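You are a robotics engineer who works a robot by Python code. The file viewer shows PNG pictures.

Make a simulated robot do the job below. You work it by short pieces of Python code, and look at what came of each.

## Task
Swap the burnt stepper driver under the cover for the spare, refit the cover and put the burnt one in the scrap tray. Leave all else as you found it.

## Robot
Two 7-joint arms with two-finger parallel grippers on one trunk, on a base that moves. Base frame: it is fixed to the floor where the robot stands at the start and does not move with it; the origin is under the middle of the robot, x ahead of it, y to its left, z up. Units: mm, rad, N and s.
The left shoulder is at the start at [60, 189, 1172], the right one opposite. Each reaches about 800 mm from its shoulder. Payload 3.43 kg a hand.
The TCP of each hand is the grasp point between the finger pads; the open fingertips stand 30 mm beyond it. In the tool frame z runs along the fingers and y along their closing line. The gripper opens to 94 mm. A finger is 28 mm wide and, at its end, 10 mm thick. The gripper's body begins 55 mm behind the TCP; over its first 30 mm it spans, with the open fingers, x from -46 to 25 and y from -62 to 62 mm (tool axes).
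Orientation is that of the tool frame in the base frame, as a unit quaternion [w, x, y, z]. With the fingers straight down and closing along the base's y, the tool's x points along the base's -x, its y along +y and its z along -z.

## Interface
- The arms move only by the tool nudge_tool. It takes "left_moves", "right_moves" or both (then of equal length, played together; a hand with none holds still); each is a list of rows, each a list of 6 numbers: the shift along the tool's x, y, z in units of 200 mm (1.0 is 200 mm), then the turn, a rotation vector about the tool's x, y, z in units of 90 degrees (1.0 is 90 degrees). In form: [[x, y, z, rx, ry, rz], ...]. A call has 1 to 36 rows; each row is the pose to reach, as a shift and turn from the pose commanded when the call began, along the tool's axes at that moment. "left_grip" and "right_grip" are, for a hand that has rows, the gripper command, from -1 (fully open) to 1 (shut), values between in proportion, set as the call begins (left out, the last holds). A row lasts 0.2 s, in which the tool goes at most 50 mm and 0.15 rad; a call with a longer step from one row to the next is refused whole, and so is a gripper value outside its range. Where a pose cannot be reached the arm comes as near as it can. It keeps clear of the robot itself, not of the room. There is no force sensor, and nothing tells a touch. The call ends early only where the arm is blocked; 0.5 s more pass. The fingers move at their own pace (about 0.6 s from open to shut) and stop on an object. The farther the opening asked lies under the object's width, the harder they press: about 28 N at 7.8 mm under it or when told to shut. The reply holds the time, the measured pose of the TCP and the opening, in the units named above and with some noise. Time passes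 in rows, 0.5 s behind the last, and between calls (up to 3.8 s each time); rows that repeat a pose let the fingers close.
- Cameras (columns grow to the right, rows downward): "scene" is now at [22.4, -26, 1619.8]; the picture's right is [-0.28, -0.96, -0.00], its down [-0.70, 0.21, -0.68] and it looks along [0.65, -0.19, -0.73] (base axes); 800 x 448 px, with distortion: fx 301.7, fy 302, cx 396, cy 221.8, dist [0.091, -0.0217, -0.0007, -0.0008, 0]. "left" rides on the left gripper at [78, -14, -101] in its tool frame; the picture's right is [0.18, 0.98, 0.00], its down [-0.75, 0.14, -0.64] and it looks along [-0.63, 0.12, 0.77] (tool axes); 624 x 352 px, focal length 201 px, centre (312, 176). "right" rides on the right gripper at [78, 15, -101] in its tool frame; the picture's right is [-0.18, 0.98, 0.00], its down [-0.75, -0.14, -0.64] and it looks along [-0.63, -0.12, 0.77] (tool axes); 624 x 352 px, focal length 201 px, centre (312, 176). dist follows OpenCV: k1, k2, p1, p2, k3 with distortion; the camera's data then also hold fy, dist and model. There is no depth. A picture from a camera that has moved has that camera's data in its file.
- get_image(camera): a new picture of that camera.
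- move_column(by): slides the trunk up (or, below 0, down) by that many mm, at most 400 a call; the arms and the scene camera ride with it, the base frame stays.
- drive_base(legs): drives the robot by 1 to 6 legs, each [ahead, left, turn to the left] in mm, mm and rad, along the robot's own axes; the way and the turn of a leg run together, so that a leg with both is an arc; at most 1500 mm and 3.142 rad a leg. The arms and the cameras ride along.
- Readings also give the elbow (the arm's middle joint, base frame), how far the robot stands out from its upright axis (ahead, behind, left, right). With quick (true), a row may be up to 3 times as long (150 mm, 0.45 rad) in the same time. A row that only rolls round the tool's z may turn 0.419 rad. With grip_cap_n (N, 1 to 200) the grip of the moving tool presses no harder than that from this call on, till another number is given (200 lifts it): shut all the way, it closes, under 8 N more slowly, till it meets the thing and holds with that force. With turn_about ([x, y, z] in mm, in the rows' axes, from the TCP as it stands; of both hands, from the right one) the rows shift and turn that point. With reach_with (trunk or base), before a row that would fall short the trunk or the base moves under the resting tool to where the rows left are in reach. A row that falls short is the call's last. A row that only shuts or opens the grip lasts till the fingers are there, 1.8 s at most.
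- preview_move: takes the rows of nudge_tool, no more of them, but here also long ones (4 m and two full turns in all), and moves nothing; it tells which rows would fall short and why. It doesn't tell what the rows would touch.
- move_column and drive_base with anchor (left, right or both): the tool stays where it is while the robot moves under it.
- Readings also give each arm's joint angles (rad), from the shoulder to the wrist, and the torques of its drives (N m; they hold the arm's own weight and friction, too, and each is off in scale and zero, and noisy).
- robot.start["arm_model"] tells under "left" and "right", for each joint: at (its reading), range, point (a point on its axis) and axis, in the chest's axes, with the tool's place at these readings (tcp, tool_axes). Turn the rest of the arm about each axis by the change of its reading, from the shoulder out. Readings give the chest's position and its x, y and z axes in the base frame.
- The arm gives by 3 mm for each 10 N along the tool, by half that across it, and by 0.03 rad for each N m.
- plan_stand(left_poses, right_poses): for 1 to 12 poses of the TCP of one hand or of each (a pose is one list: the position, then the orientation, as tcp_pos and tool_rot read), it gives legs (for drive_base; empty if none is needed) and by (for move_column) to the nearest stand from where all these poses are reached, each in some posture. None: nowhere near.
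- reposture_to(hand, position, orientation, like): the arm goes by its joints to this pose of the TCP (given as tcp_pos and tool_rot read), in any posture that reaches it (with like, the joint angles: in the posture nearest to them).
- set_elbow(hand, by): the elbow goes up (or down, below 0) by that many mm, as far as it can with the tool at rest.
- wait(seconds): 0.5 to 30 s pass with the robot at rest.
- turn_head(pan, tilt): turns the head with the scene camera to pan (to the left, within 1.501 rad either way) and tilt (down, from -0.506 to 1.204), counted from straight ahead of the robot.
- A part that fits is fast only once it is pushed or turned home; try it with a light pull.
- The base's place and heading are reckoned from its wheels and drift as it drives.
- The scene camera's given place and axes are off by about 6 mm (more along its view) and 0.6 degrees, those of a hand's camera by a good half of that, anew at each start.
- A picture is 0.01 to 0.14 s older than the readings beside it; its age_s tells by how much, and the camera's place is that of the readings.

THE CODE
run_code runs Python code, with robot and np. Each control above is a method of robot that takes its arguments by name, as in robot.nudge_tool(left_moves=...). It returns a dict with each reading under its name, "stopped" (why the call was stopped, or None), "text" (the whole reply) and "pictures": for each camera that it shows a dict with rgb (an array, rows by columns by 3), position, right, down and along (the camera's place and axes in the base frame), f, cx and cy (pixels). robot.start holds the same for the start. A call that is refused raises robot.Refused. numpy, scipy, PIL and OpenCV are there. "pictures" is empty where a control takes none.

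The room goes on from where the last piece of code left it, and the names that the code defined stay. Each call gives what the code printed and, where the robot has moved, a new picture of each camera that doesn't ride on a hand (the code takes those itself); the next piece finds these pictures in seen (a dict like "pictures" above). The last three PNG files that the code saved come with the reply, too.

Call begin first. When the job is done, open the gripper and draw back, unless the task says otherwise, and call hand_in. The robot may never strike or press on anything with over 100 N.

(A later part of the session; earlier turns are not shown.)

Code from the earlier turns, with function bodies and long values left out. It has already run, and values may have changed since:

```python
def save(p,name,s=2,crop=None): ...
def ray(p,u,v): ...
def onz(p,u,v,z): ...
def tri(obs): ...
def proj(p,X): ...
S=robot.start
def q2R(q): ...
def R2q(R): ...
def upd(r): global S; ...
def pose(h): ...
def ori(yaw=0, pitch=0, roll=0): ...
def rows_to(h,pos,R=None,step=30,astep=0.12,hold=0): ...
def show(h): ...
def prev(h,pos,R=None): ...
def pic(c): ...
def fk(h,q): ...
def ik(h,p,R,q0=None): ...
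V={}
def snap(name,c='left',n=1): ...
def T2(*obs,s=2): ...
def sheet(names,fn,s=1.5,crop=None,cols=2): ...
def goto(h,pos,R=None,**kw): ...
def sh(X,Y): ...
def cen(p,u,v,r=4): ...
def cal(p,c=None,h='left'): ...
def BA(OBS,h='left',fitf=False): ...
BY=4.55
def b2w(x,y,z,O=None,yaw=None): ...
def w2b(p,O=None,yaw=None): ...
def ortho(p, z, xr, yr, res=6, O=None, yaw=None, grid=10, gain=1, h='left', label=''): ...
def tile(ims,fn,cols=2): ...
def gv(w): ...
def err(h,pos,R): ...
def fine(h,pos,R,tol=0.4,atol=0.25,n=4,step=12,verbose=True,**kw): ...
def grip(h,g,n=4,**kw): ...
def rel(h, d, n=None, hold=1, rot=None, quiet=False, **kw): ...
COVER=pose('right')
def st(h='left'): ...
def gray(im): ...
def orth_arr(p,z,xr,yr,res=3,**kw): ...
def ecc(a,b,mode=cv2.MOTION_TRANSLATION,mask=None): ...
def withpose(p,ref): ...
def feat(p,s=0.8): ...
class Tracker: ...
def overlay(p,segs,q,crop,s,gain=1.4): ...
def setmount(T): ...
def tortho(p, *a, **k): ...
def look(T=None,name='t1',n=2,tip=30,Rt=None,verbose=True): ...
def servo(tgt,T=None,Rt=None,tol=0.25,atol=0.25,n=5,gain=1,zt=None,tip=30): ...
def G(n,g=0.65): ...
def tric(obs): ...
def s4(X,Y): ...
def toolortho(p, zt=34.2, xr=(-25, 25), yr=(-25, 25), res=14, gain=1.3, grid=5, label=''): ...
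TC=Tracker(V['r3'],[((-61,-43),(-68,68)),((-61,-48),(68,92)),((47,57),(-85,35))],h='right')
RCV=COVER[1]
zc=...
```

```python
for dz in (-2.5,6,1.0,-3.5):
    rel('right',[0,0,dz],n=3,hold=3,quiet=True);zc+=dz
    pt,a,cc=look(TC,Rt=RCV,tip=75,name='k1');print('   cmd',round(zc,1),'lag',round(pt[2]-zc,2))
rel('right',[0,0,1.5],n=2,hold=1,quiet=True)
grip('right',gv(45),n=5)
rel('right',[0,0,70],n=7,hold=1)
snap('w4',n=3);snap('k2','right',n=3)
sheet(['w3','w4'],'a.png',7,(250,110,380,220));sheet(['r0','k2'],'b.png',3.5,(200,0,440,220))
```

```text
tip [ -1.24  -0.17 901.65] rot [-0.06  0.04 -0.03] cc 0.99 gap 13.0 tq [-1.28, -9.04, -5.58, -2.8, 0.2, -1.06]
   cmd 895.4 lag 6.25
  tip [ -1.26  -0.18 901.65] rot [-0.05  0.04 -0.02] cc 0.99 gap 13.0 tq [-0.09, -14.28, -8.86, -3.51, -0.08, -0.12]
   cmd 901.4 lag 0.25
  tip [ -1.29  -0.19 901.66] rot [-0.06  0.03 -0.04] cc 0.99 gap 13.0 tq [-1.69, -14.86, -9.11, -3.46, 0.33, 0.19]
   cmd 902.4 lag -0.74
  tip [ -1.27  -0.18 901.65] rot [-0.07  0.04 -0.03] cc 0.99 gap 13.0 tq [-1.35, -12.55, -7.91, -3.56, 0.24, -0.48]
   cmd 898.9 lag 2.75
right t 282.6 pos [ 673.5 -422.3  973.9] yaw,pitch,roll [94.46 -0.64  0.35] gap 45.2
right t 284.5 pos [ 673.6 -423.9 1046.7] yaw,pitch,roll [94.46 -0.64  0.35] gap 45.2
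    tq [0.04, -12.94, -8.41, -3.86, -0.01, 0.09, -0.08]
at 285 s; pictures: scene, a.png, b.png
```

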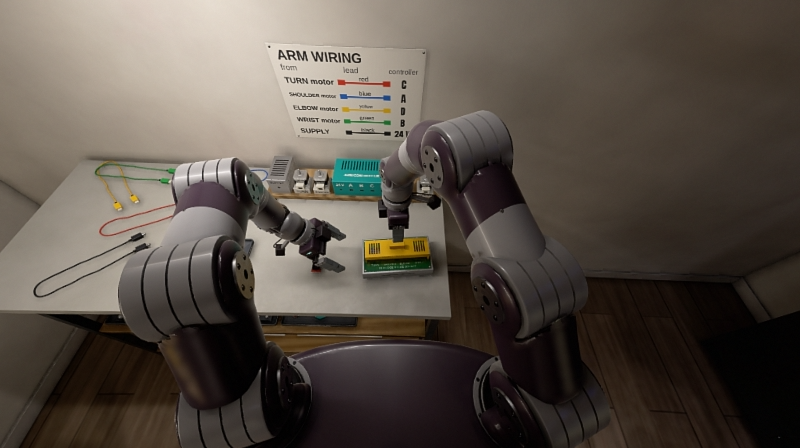

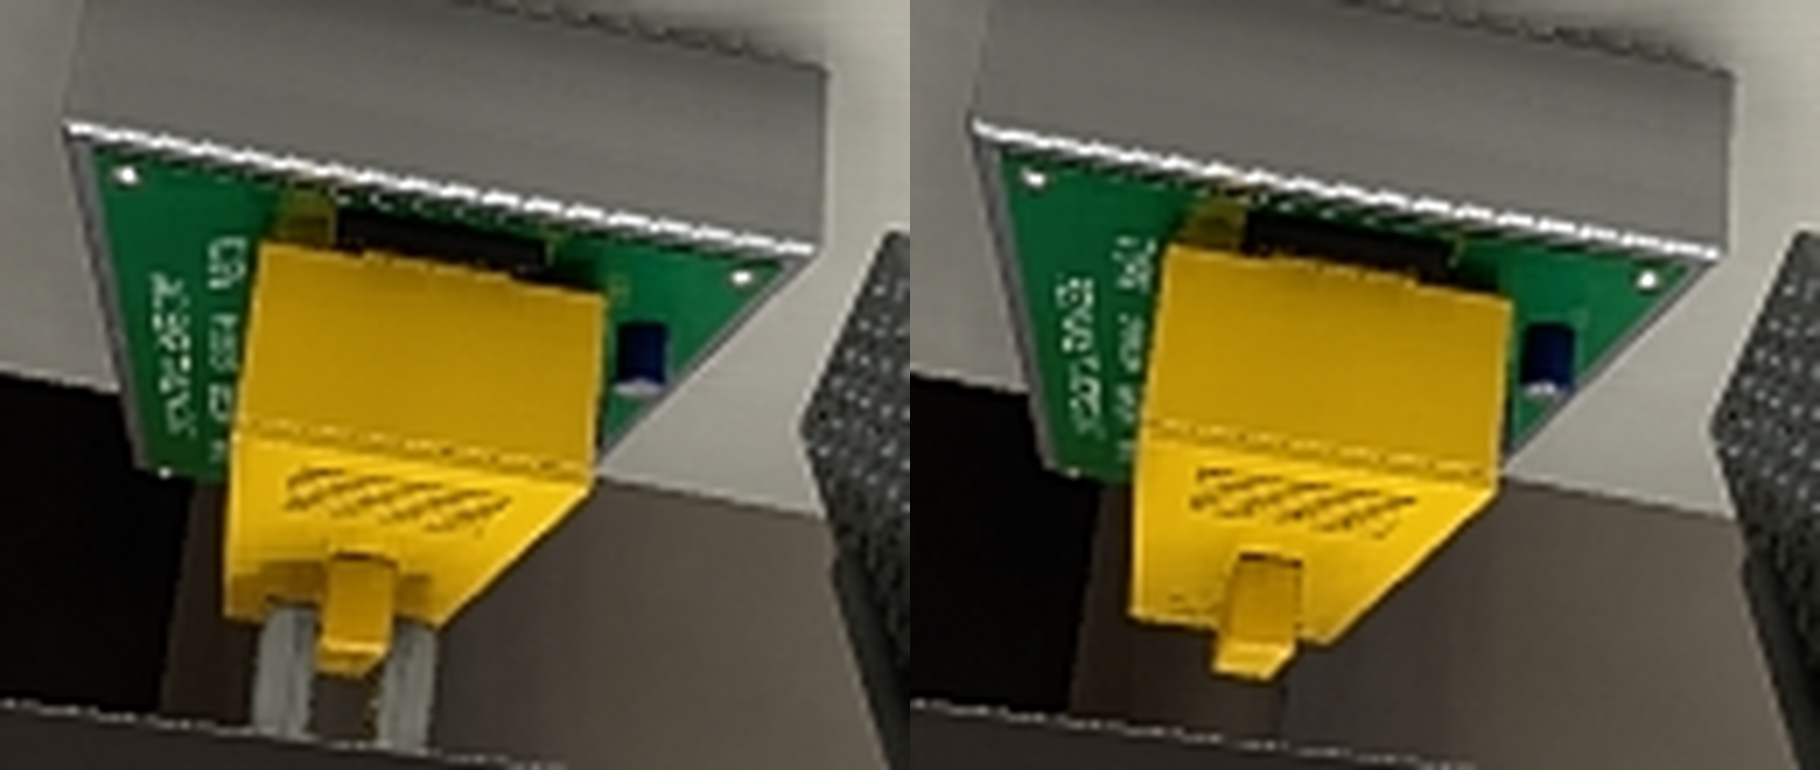

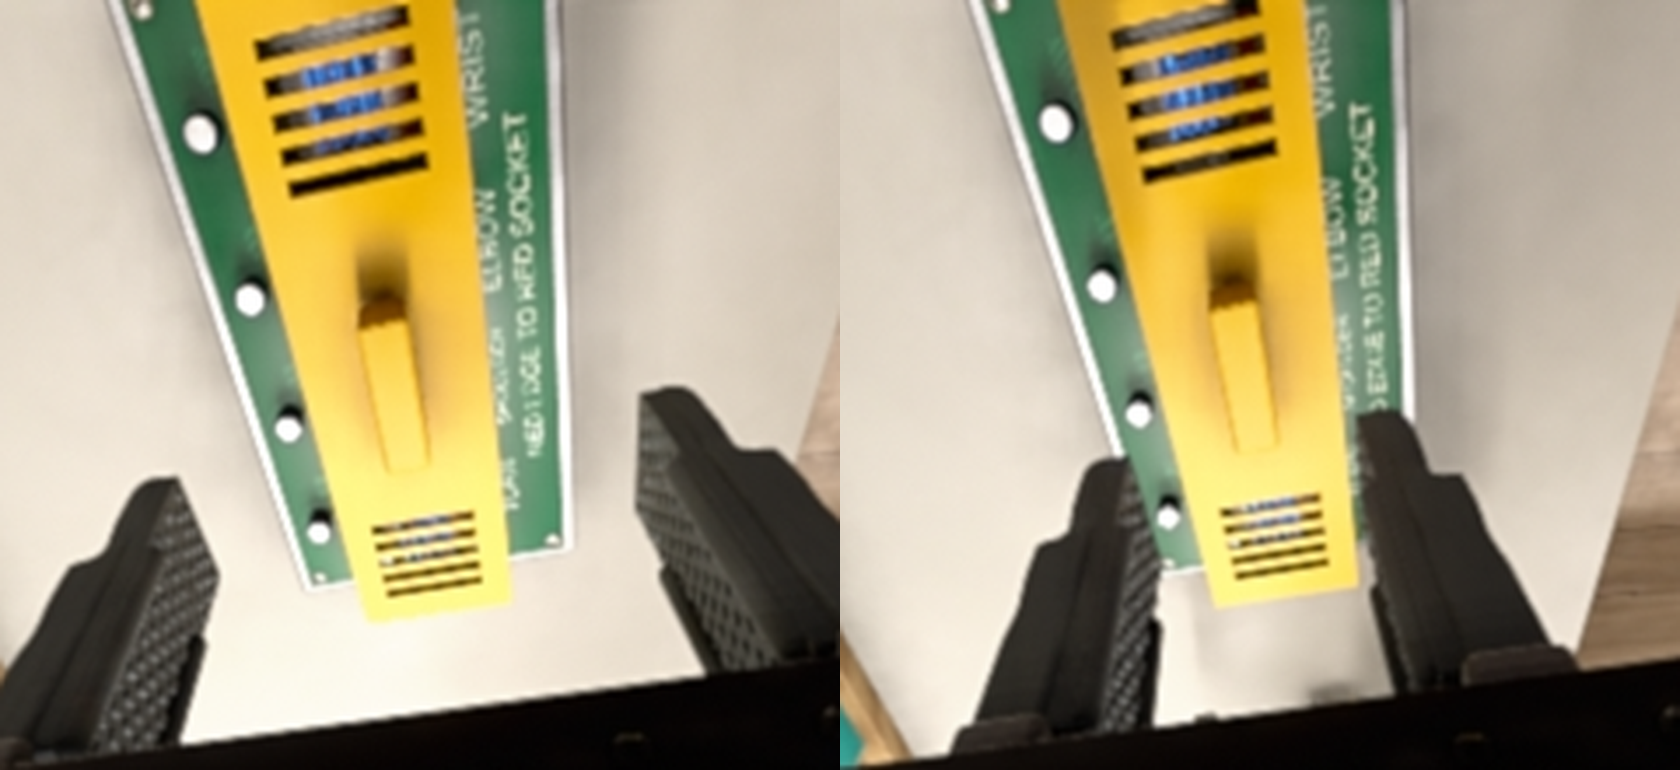

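```python
goto('right',[560,-680,1150],ori(45),step=30,grip=-1)
goto('left',[645,-230,1000],ori(-70,15),step=20)
goto('left',[640.2,-182.5,980],ori(0),step=20,grip=gv(34))
goto('left',[640.2,-182.5,935],ori(0),step=12,hold=3)
snap('p3',n=3)
sheet([G('park2'),G('p3')],'a.png',6,(255,70,375,190))
tile([toolortho(V[n],zt=64,gain=1.5,label=n) for n in ['park2','p3']],'b.png')
```

```text
right t 287.4 pos [ 556.8 -679.3 1150.7] yaw,pitch,roll [44.77 -0.    0.  ] gap 93.5
left t 288.8 pos [ 642.8 -230.8 1001.8] yaw,pitch,roll [-69.63  15.2    0.08] gap 94.1
left t 291.3 pos [ 639.8 -181.5  979.6] yaw,pitch,roll [0.34 0.   0.23] gap 34.5
left t 292.8 pos [ 639.3 -183.1  933.9] yaw,pitch,roll [-0.46 -0.23 -0.12] gap 34.5
at 293 s; pictures: scene, a.png, b.png
```

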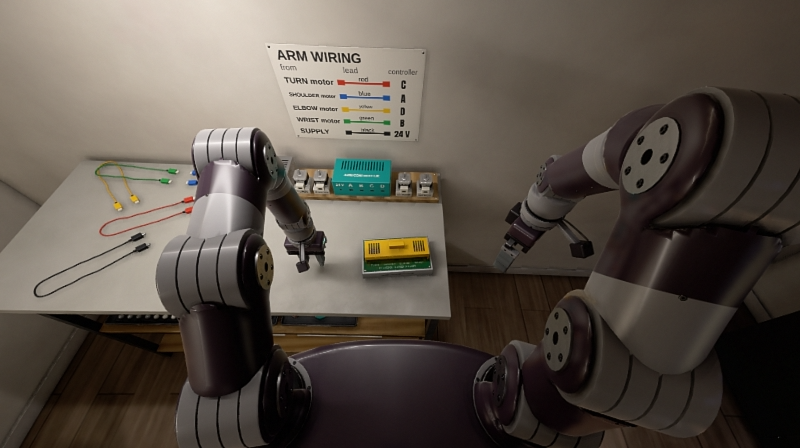

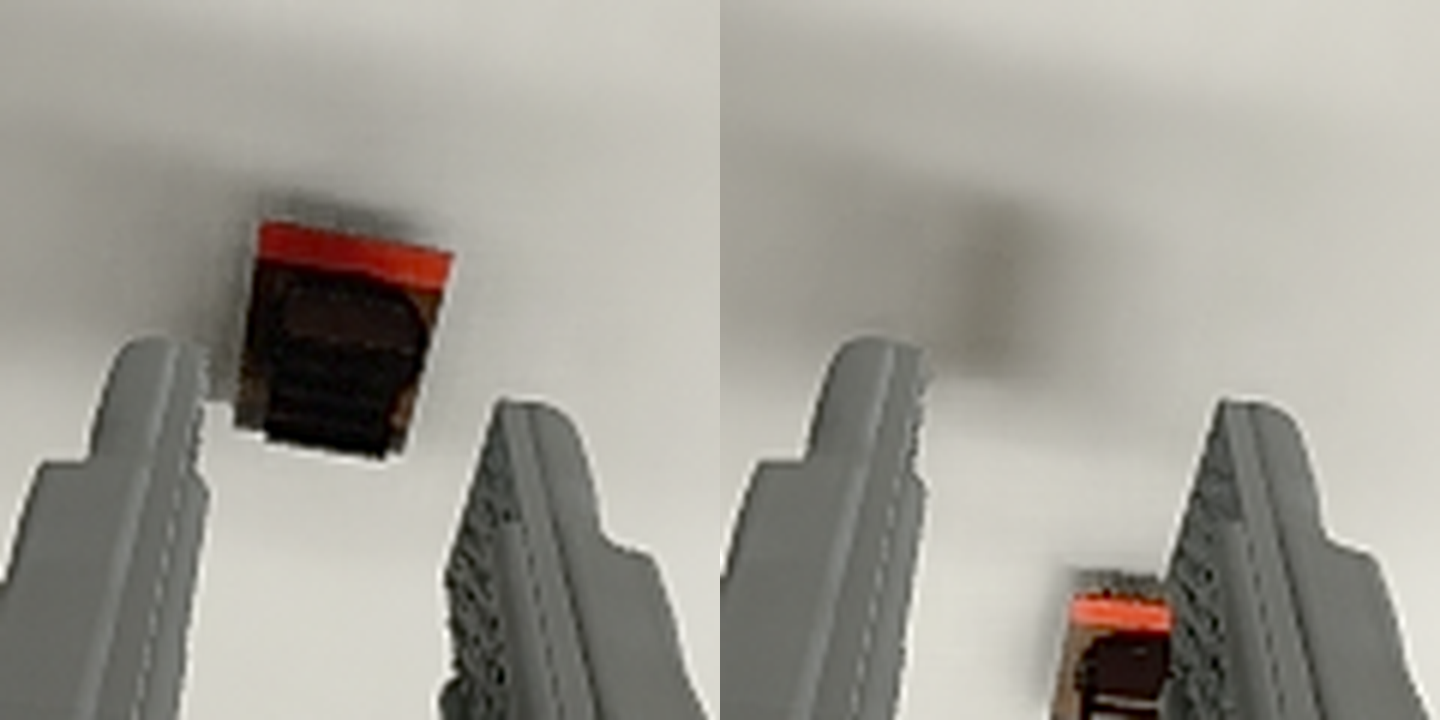

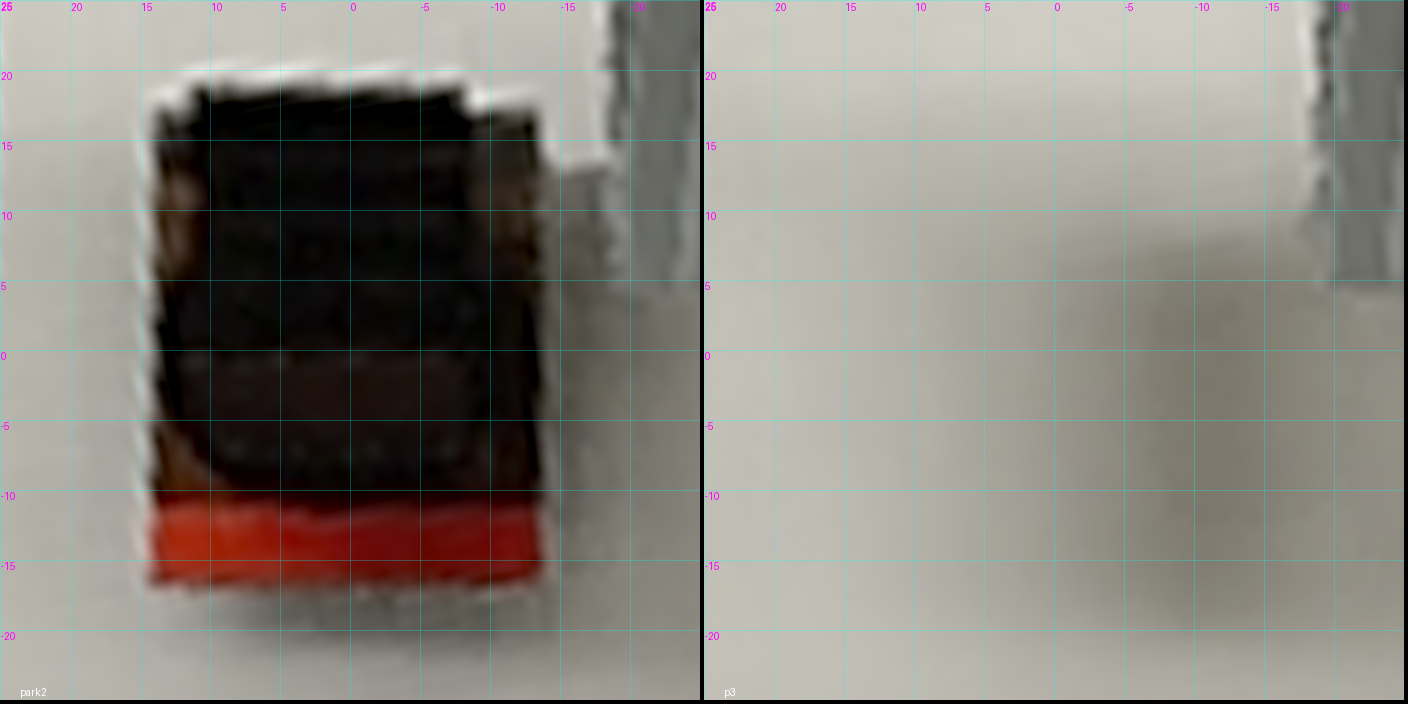

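```python
rel('left',[0,0,60],hold=2)
snap('p4',n=3);snap('sc2','scene',n=2)
sheet(['p3','p4','w1','w4'],'a.png',1.5)
save(V['sc2'],'b.png',4,(180,160,480,320))
print(V['p3']['position'],V['park2']['position'])
```

```text
left t 294.5 pos [ 640.1 -183.4  994.7] yaw,pitch,roll [-0.46 -0.11 -0.12] gap 34.5
    tq [0.25, -12.57, -8.41, -2.81, 0.12, 0.04, 0.1]
[ 563.8 -198.1 1034.1] [ 560.9 -197.8 1036.1]
at 295 s; pictures: scene, a.png, b.png
```

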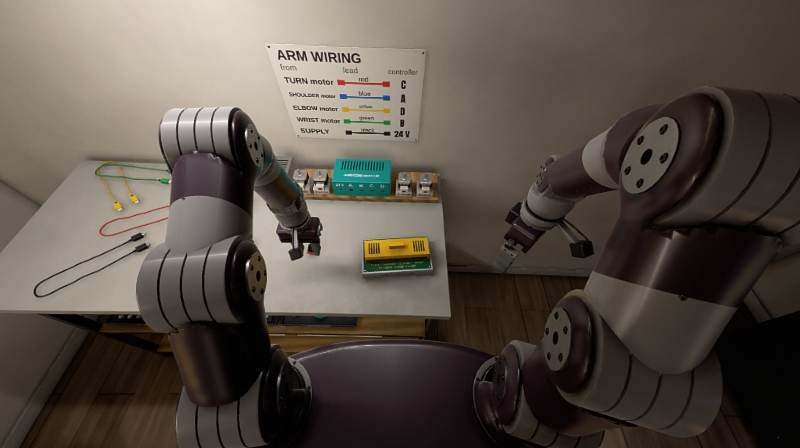

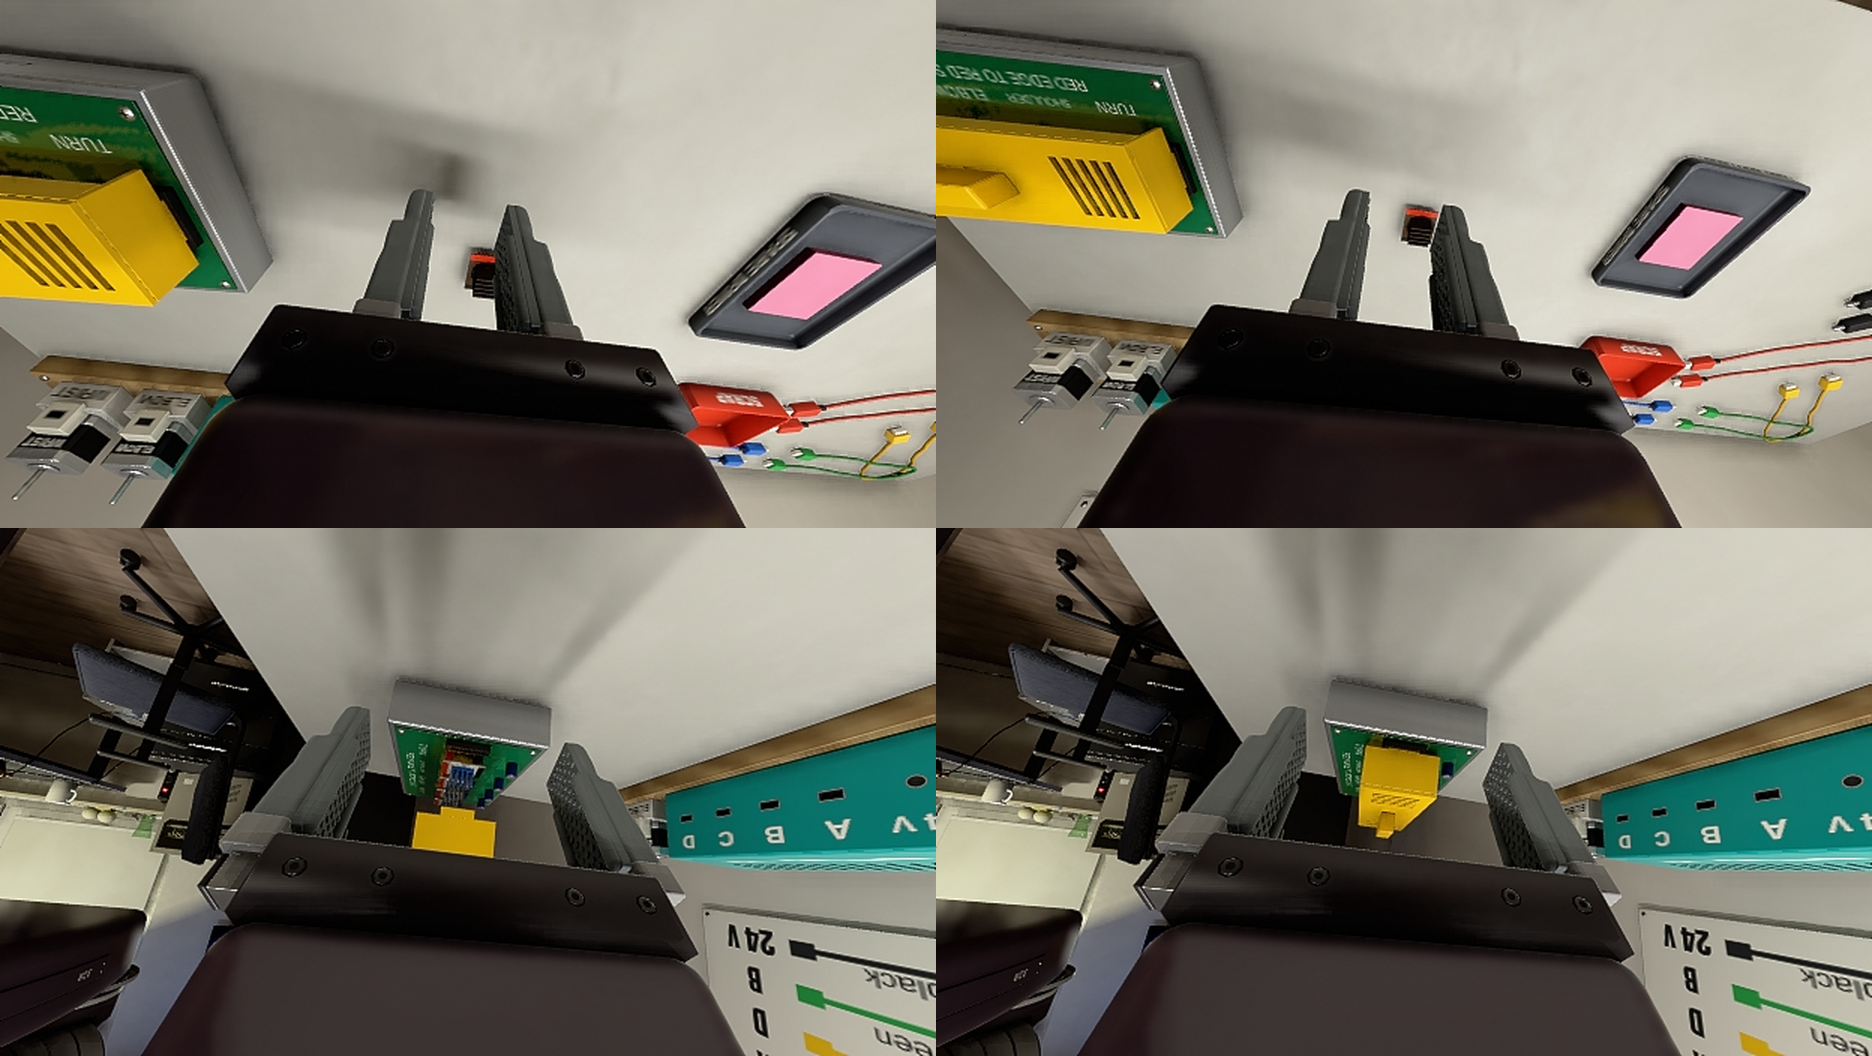

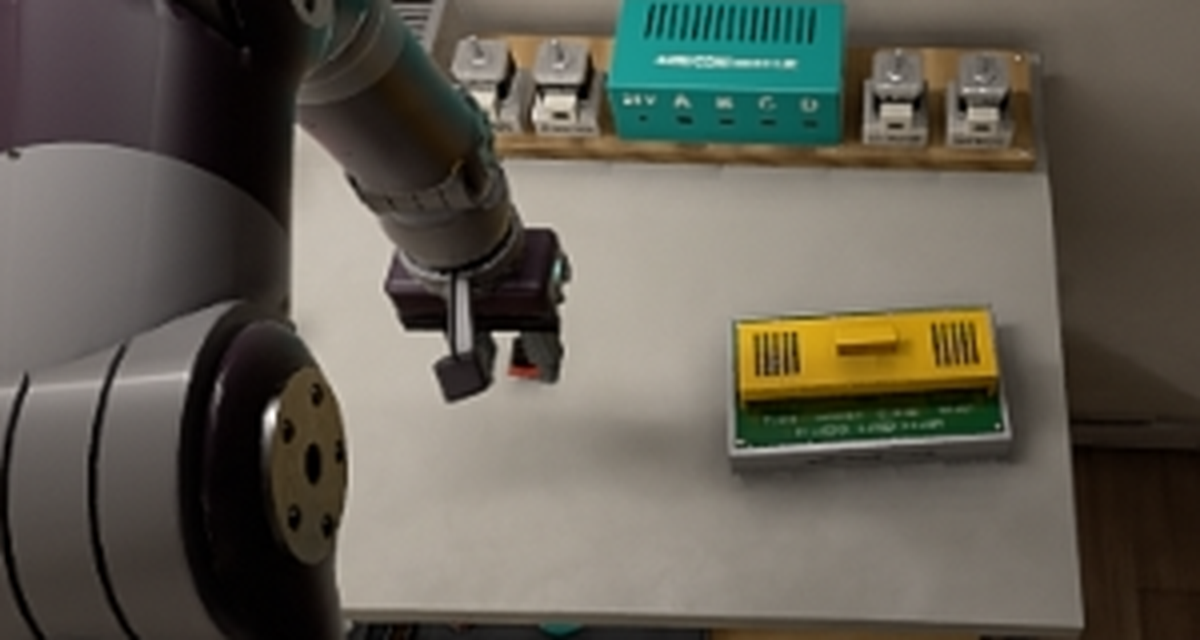

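```python
c=onz(cal(V['p4']),(1418-936+.5)/1.5-.5,(222+.5)/1.5-.5,872);print(c)
goto('left',[c[0],c[1],975],ori(0),step=15,hold=3,grip=gv(40))
snap('p5',n=3)
OB=np.array([c[0],c[1],0])
tile([ortho(V[n],872,(-35,35),(-35,35),res=9,gain=1.5,grid=5,label=n,O=OB,yaw=0) for n in ['p4','p5']],'a.png')
```

```text
[ 696.33 -159.99  872.  ]
left t 296.2 pos [ 697.1 -161.   972.3] yaw,pitch,roll [-0.    0.11  0.23] gap 40.5
at 296 s; pictures: scene, a.png
```

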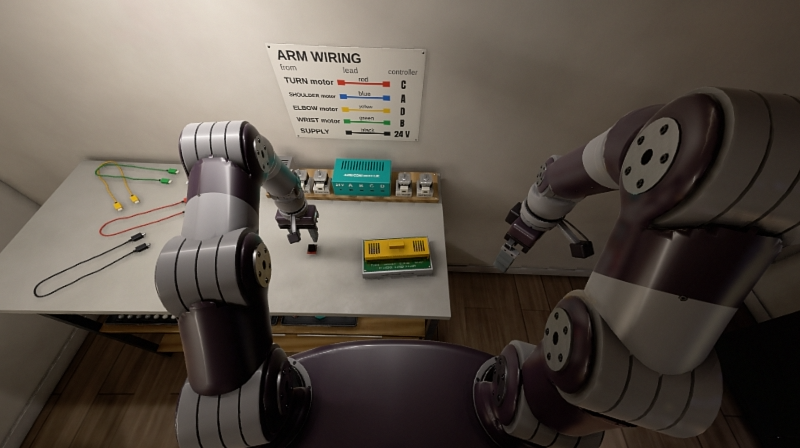

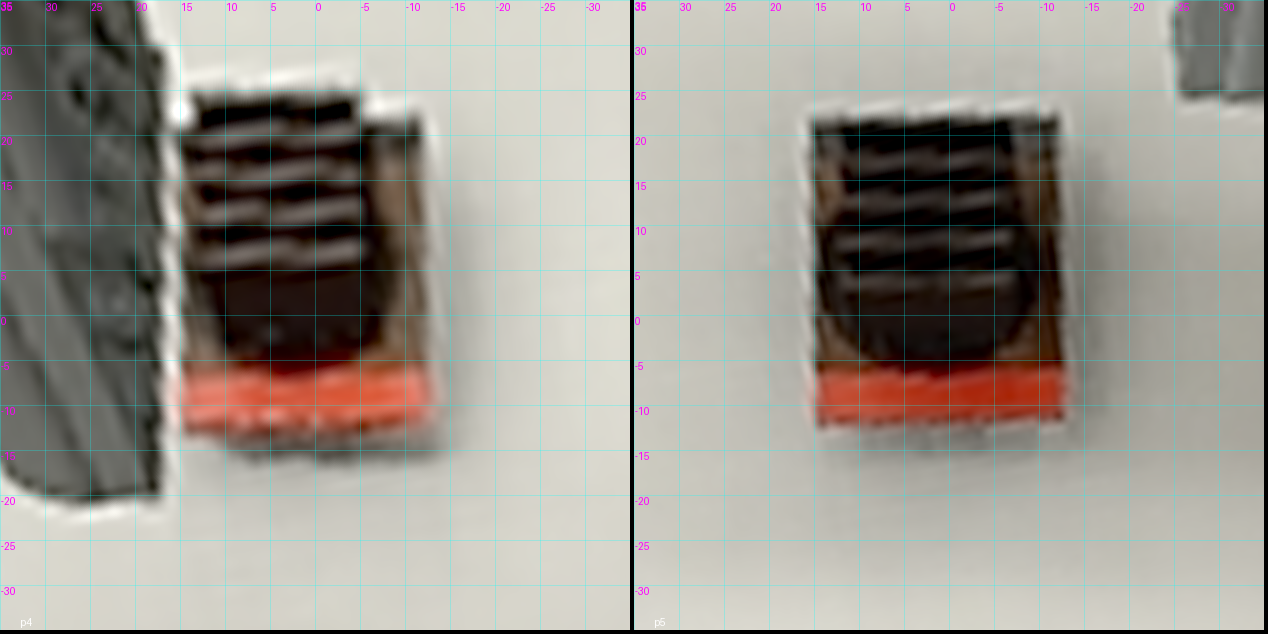

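```python
cb=OB[:2]+[5,1.4]
goto('left',[*cb,930],ori(1.5),step=12,hold=3)
snap('p6',n=2)
a=toolortho(V['p6'],zt=pose('left')[0][2]-872,gain=1.5,label='p6')
a.save('a.png')
```

```text
left t 297.9 pos [ 700.2 -157.6  930.6] yaw,pitch,roll [ 1.6   0.11 -0.23] gap 40.5
at 298 s; pictures: scene, a.png
```

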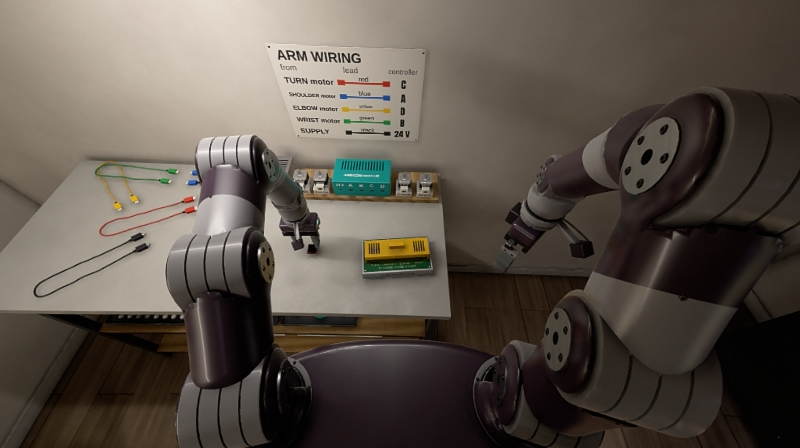

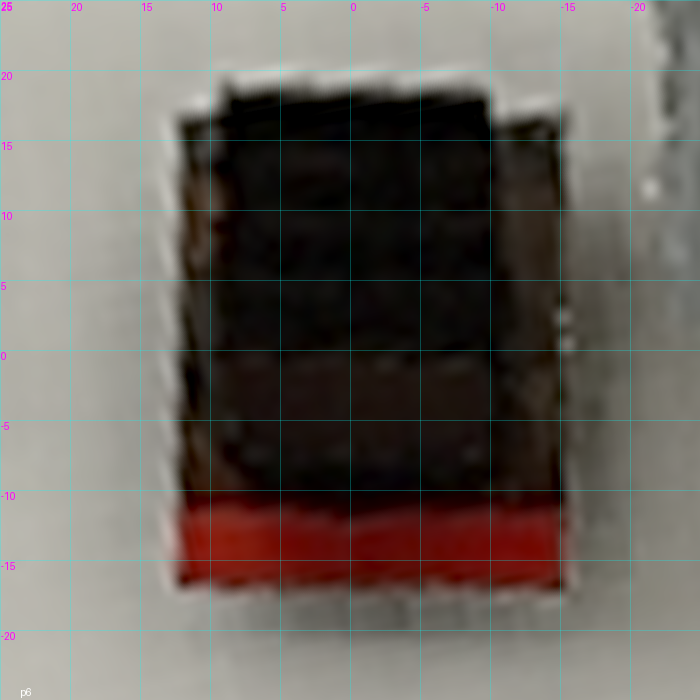

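```python
rel('left',[0,-1.4,-24.3],n=5,hold=2)
grip('left',1,n=6)
rel('left',[0,0,100],n=8,hold=1)
snap('p7',n=2);save(V['p7'],'a.png',2)
sc=snap('sc3','scene',n=2)
print(onz(sc,228,205,875), onz(V['sc_before'],228,205,875))
print(robot.plan_stand(left_poses=[[835,110,915,0,0,1,0],[835,110,1000,0,0,1,0]])['text'])
```

```text
left t 299.3 pos [ 701.9 -159.5  907.5] yaw,pitch,roll [ 1.6   0.11 -0.23] gap 40.5
    tq [0.28, -15.42, -9.07, -2.94, 0.07, -0.11, 0.13]
left t 300.9 pos [ 701.8 -159.5  907.6] yaw,pitch,roll [ 1.6  -0.   -0.23] gap 17.0
left t 303.1 pos [ 704.3 -159.8 1007. ] yaw,pitch,roll [ 1.6  -0.   -0.23] gap 17.0
    tq [0.07, -14.11, -9.87, -3.89, 0.1, 0.05, 0.13]
[885.07 162.31 875.  ] [884.14 162.85 875.  ]
legs: [[75.0, 300.0, 0.0]]
by: -100.0
at 303 s; pictures: scene, a.png
```

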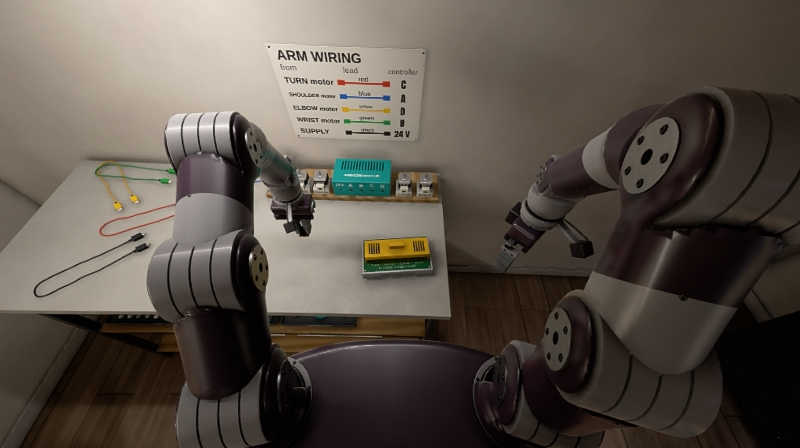

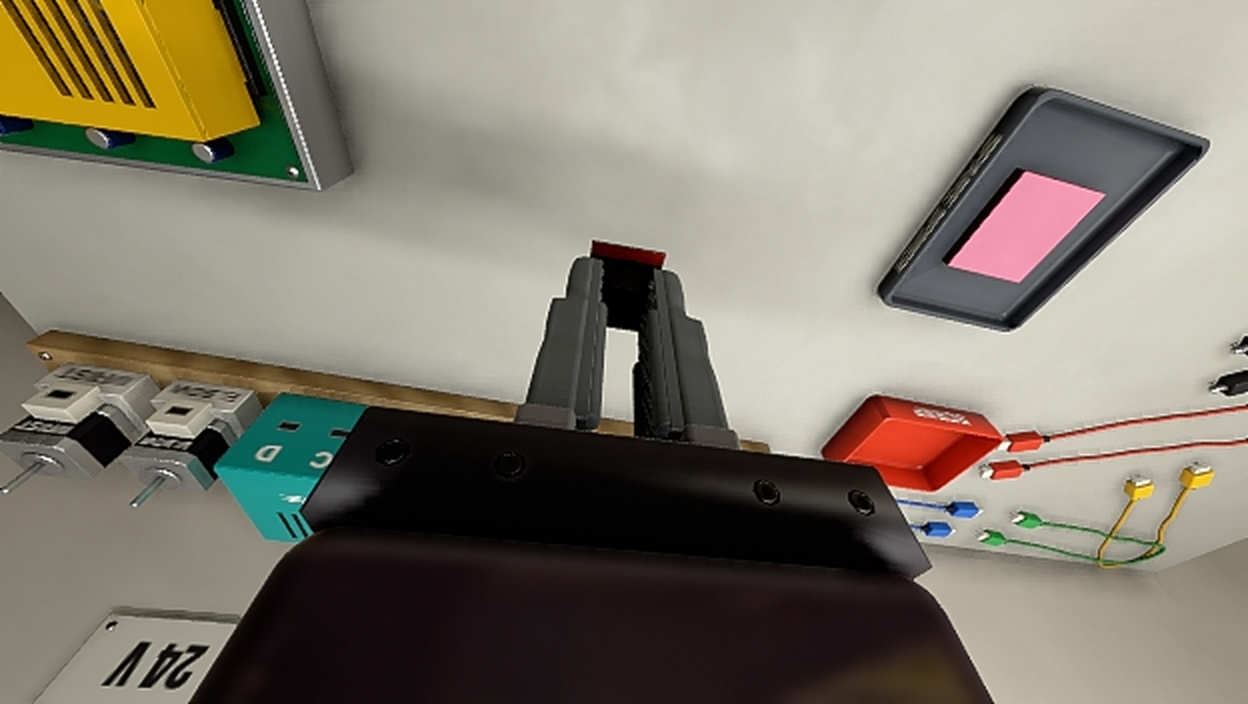

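```python
for z in (0,150,300):
    print(z,[onz(cal(V['d6']),*sh(X,Y),z) for X,Y in [(30,88),(45,120),(105,155)]])
for r in (560,580,600):
    print(r,[(t,round(float(ik('left',np.array([60+r,189,-335]),ori(0,t))[1]),1)) for t in (0,4,8,12,16)])
r=upd(robot.drive_base(legs=[[0,350,0]]));print(r['text'])
snap('p8',n=2);save(V['p8'],'a.png',2)
```

```text
0 [array([-150.42, -606.24,    0.  ]), array([-112.61, -658.06,    0.  ]), array([  19.77, -671.72,    0.  ])]
150 [array([ -45.85, -578.99,  150.  ]), array([ -12.97, -624.05,  150.  ]), array([ 102.15, -635.93,  150.  ])]
300 [array([  58.73, -551.74,  300.  ]), array([  86.68, -590.04,  300.  ]), array([ 184.54, -600.14,  300.  ])]
560 [(0, 0.0), (4, 0.0), (8, 0.0), (12, 0.0), (16, 0.0)]
580 [(0, 10.0), (4, 0.0), (8, 0.0), (12, 0.0), (16, 0.0)]
600 [(0, 21.1), (4, 9.7), (8, 0.0), (12, 0.0), (16, 0.0)]
time: 305.5
left_tcp_pos: [696.2, 192.4, 1007.5]
left_tool_rot: [0.0, -0.015, 1.0, 0.0]
left_finger_gap: 17.0
left_joint angles: [0.15, 0.766, 0.3, 1.525, 0.005, 0.548, -0.14]
left_joint torques: [0.67, -14.1, -9.89, -3.93, 0.13, 0.02, 0.1]
left_elbow: [525.5, 167.5, 1425.5]
right_tcp_pos: [552.1, -327.7, 1150.1]
right_tool_rot: [0.0, -0.382, 0.924, 0.001]
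right_finger_gap: 93.5
right_joint angles: [0.264, 0.086, 0.297, 2.142, -0.002, 0.616, -1.033]
right_joint torques: [-0.85, -7.04, -6.53, -3.47, 0.0, 0.06, -0.01]
right_elbow: [371.4, -279.9, 1557.1]
trunk travel left (down, up): [-837.0, 153.0]
robot x, y, heading: [204.3, -67.3, 0.015]
stands out: [541.0, 247.0, 301.0, 332.0]
chest position: [208.9, -67.9, 1265.5]
chest axes: [[0.9999, 0.0143, -0.0017], [-0.0143, 0.9999, 0.0017], [0.0017, -0.0017, 1.0]]
head pan, tilt: [-0.002, 0.949]
at 306 s; pictures: scene, a.png
```

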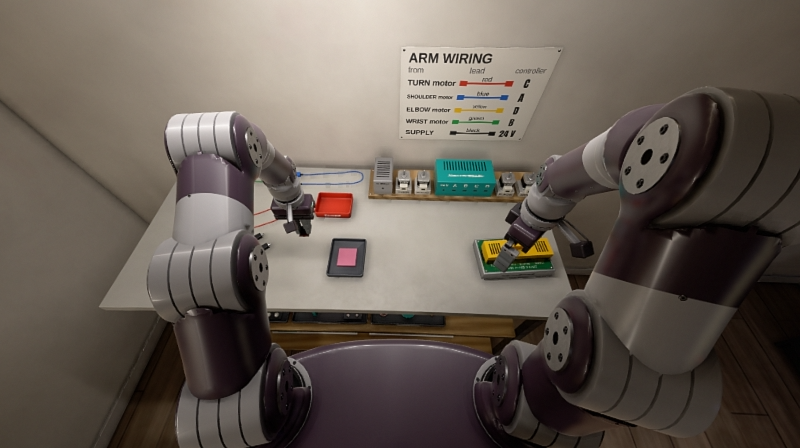

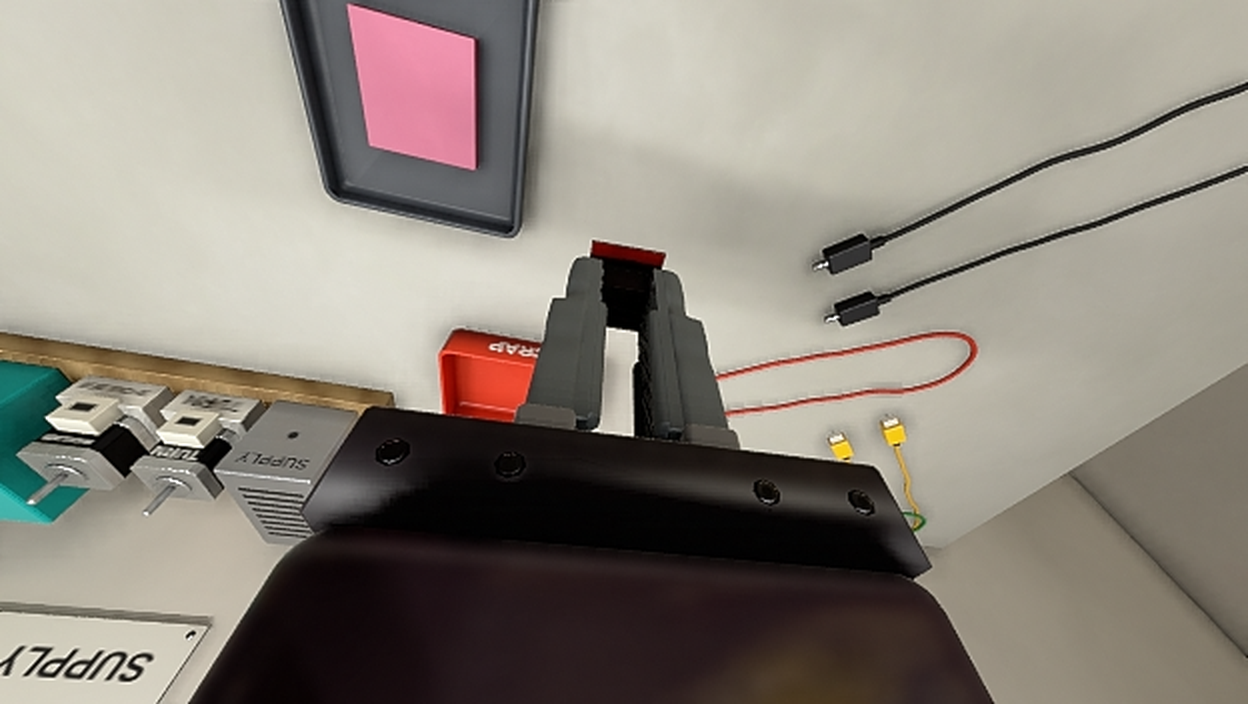

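```python
goto('left',[790,135,1010],ori(0,10),step=25,hold=2);snap('q0',n=2)
goto('left',[865,135,1010],ori(0,18),step=25,hold=2);snap('q1',n=2)
sheet(['q0','q1'],'a.png',1.5)
OT=np.array([850,135.,0])
tile([ortho(V[n],z,(-80,80),(-90,90),res=3.2,grid=20,label=f'{n} {z}',O=OT,yaw=0) for z in (862,888) for n in ['p8','q0','q1']],'b.png',3)
```

```text
left t 307.2 pos [ 790.4  137.2 1011.3] yaw,pitch,roll [-0.09 10.1  -0.34] gap 17.0
left t 308.3 pos [ 865.4  135.4 1008.1] yaw,pitch,roll [ 0.18 17.83  0.32] gap 17.0
at 308 s; pictures: scene, a.png, b.png
```

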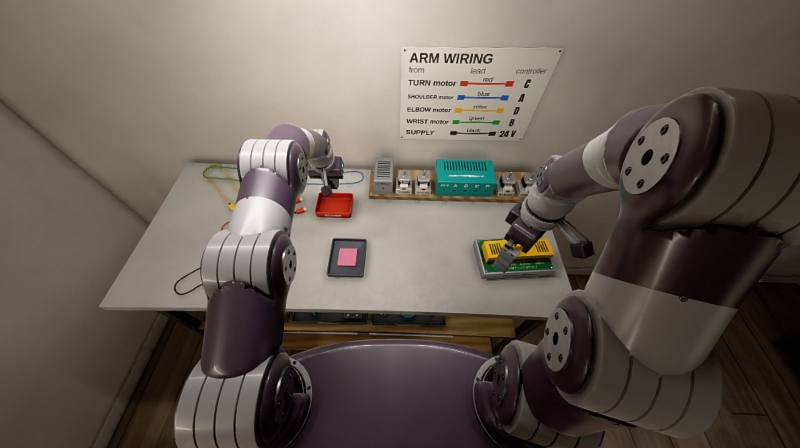

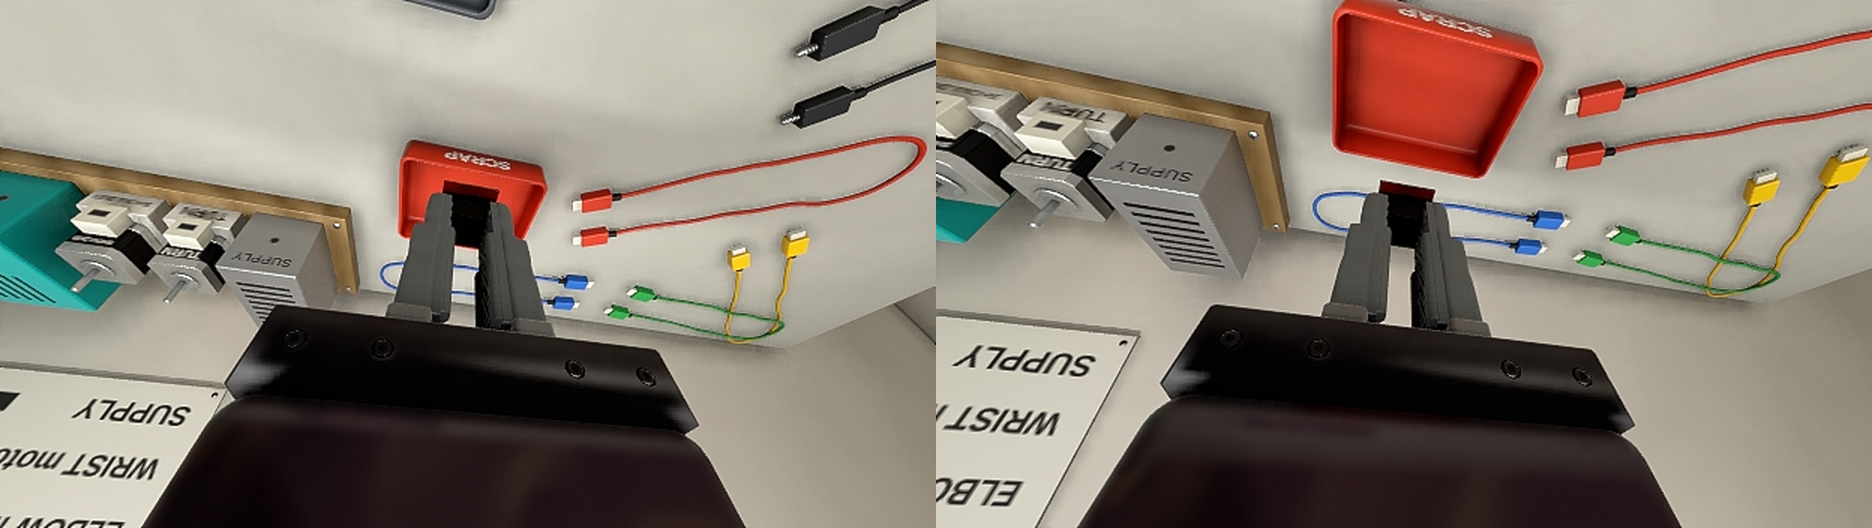

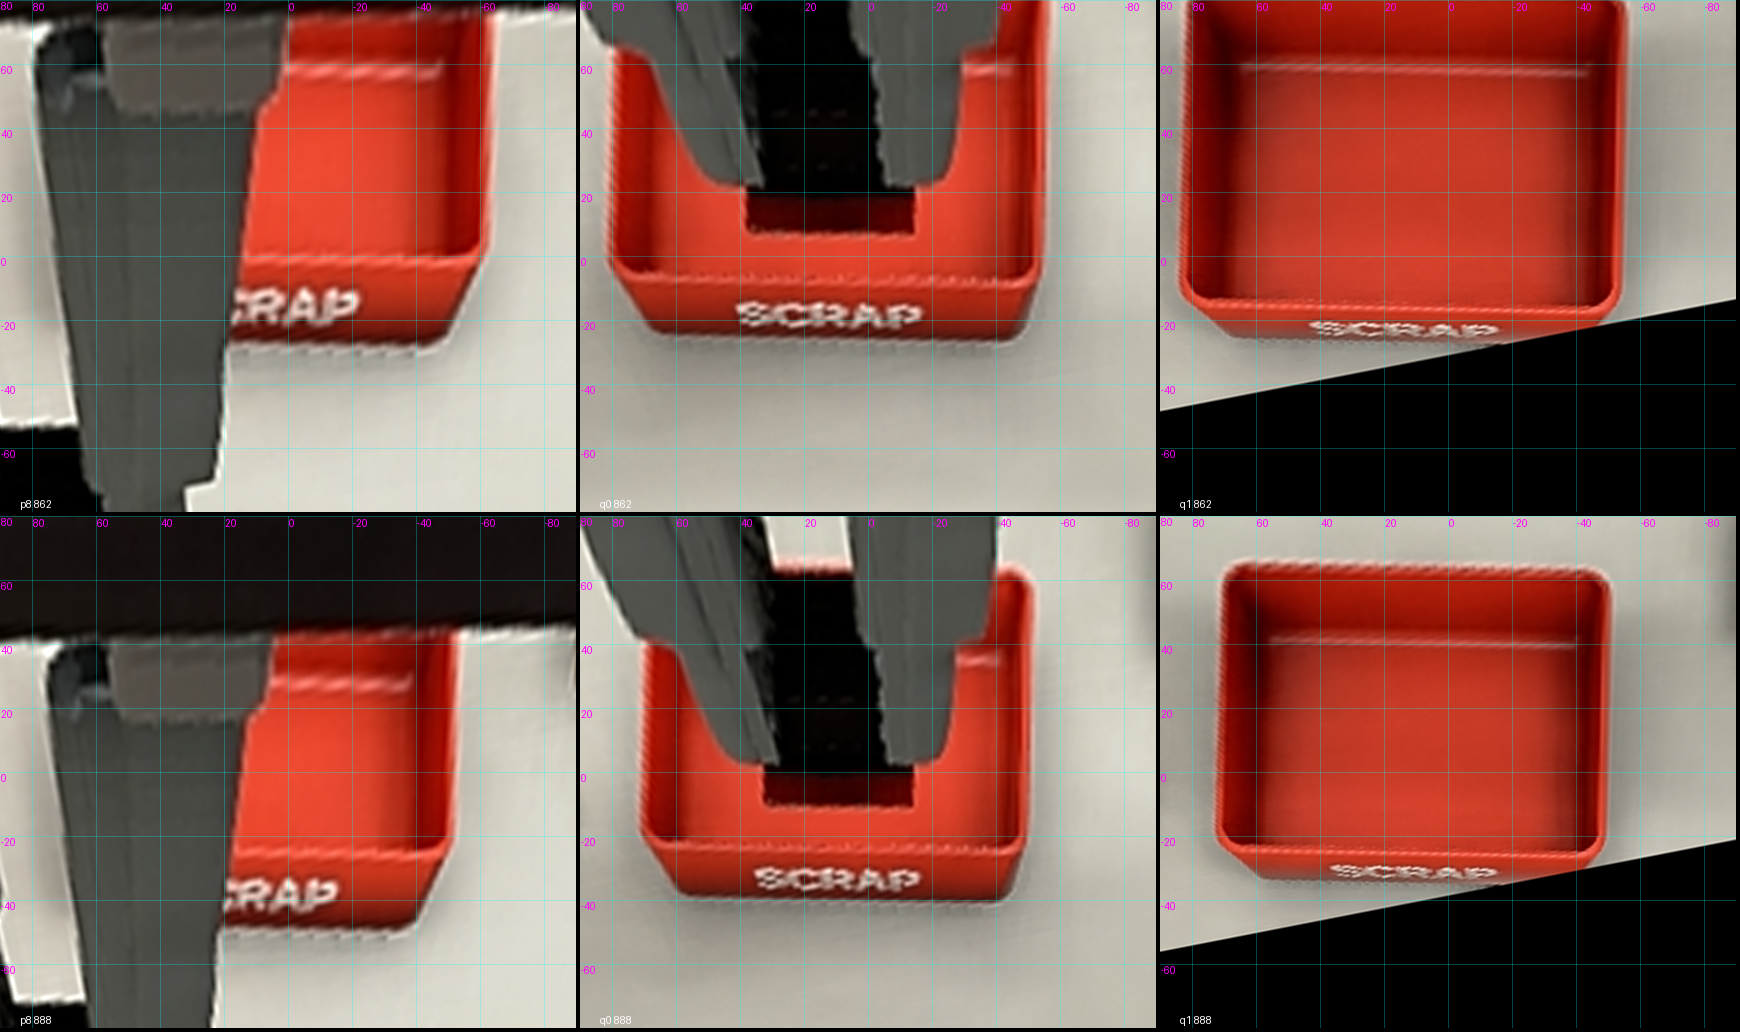

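```python
RT=ori(0,8)
goto('left',[857,145.5,965],ori(0,12),step=15,hold=1)
goto('left',[857,145.5,922],RT,step=10,hold=2)
rel('left',[0,0,-2],hold=2)
t0=np.array(S['left_joint torques'])
for i in range(9):
    rel('left',[0,0,-1.5],hold=2,quiet=True)
    dt=np.array(S['left_joint torques'])-t0;print(S['left_tcp_pos'],dt)
    if dt[1]+dt[2]>1.8: break
snap('q2',n=2);save(V['q2'],'a.png',2)
```

```text
left t 309.9 pos [857.3 145.7 964.9] yaw,pitch,roll [-0.2  12.29 -0.32] gap 17.0
left t 311.4 pos [856.9 145.3 921.6] yaw,pitch,roll [ 0.35  8.02 -0.02] gap 17.0
left t 312.1 pos [856.7 143.8 919.8] yaw,pitch,roll [ 0.35  8.02 -0.02] gap 17.0
    tq [-0.07, -18.63, -11.27, -5.17, 0.05, -0.26, 0.16]
[857.2, 143.7, 919.7] [ 0.26  0.08 -0.06  0.    0.03  0.05 -0.03]
[857.4, 145.3, 918.1] [ 0.08 -0.33 -0.1  -0.06  0.01  0.1  -0.02]
[857.9, 144.7, 915.7] [ 0.01 -0.14  0.16 -0.09  0.04  0.05 -0.05]
[855.8, 143.3, 914.7] [ 0.17  0.05 -0.21 -0.12  0.02  0.05 -0.01]
[858.3, 143.8, 912.1] [ 0.2  -0.15  0.04  0.    0.01  0.01 -0.02]
[856.7, 145.1, 913.3] [-0.24  1.91  1.6   0.82  0.01  0.31  0.02]
at 317 s; pictures: scene, a.png
```

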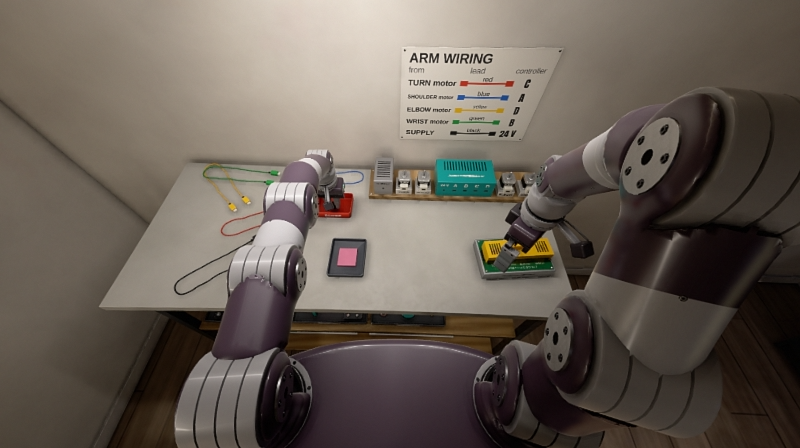

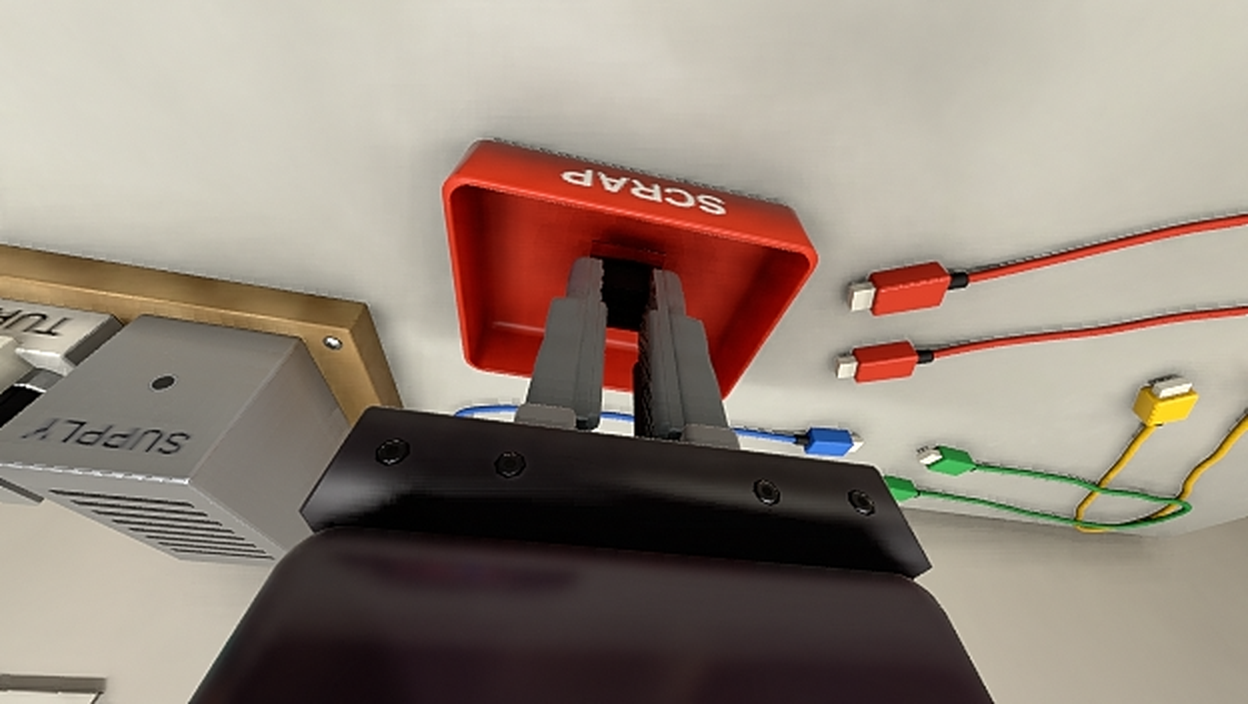

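```python
grip('left',gv(42),n=5)
goto('left',[850,145,985],ori(0,14),step=12,hold=1)
goto('left',[820,145,1010],ori(0,14),step=20,hold=3,grip=-1)
snap('q3',n=2);save(V['q3'],'a.png',2)
```

```text
left t 318.6 pos [857.1 144.2 910.5] yaw,pitch,roll [0.22 8.02 0.1 ] gap 41.8
left t 320.6 pos [847.9 146.9 983.9] yaw,pitch,roll [-0.13 13.67  0.13] gap 41.8
left t 322.0 pos [ 821.3  144.3 1012.7] yaw,pitch,roll [-0.15 14.14  0.25] gap 93.8
at 322 s; pictures: scene, a.png
```

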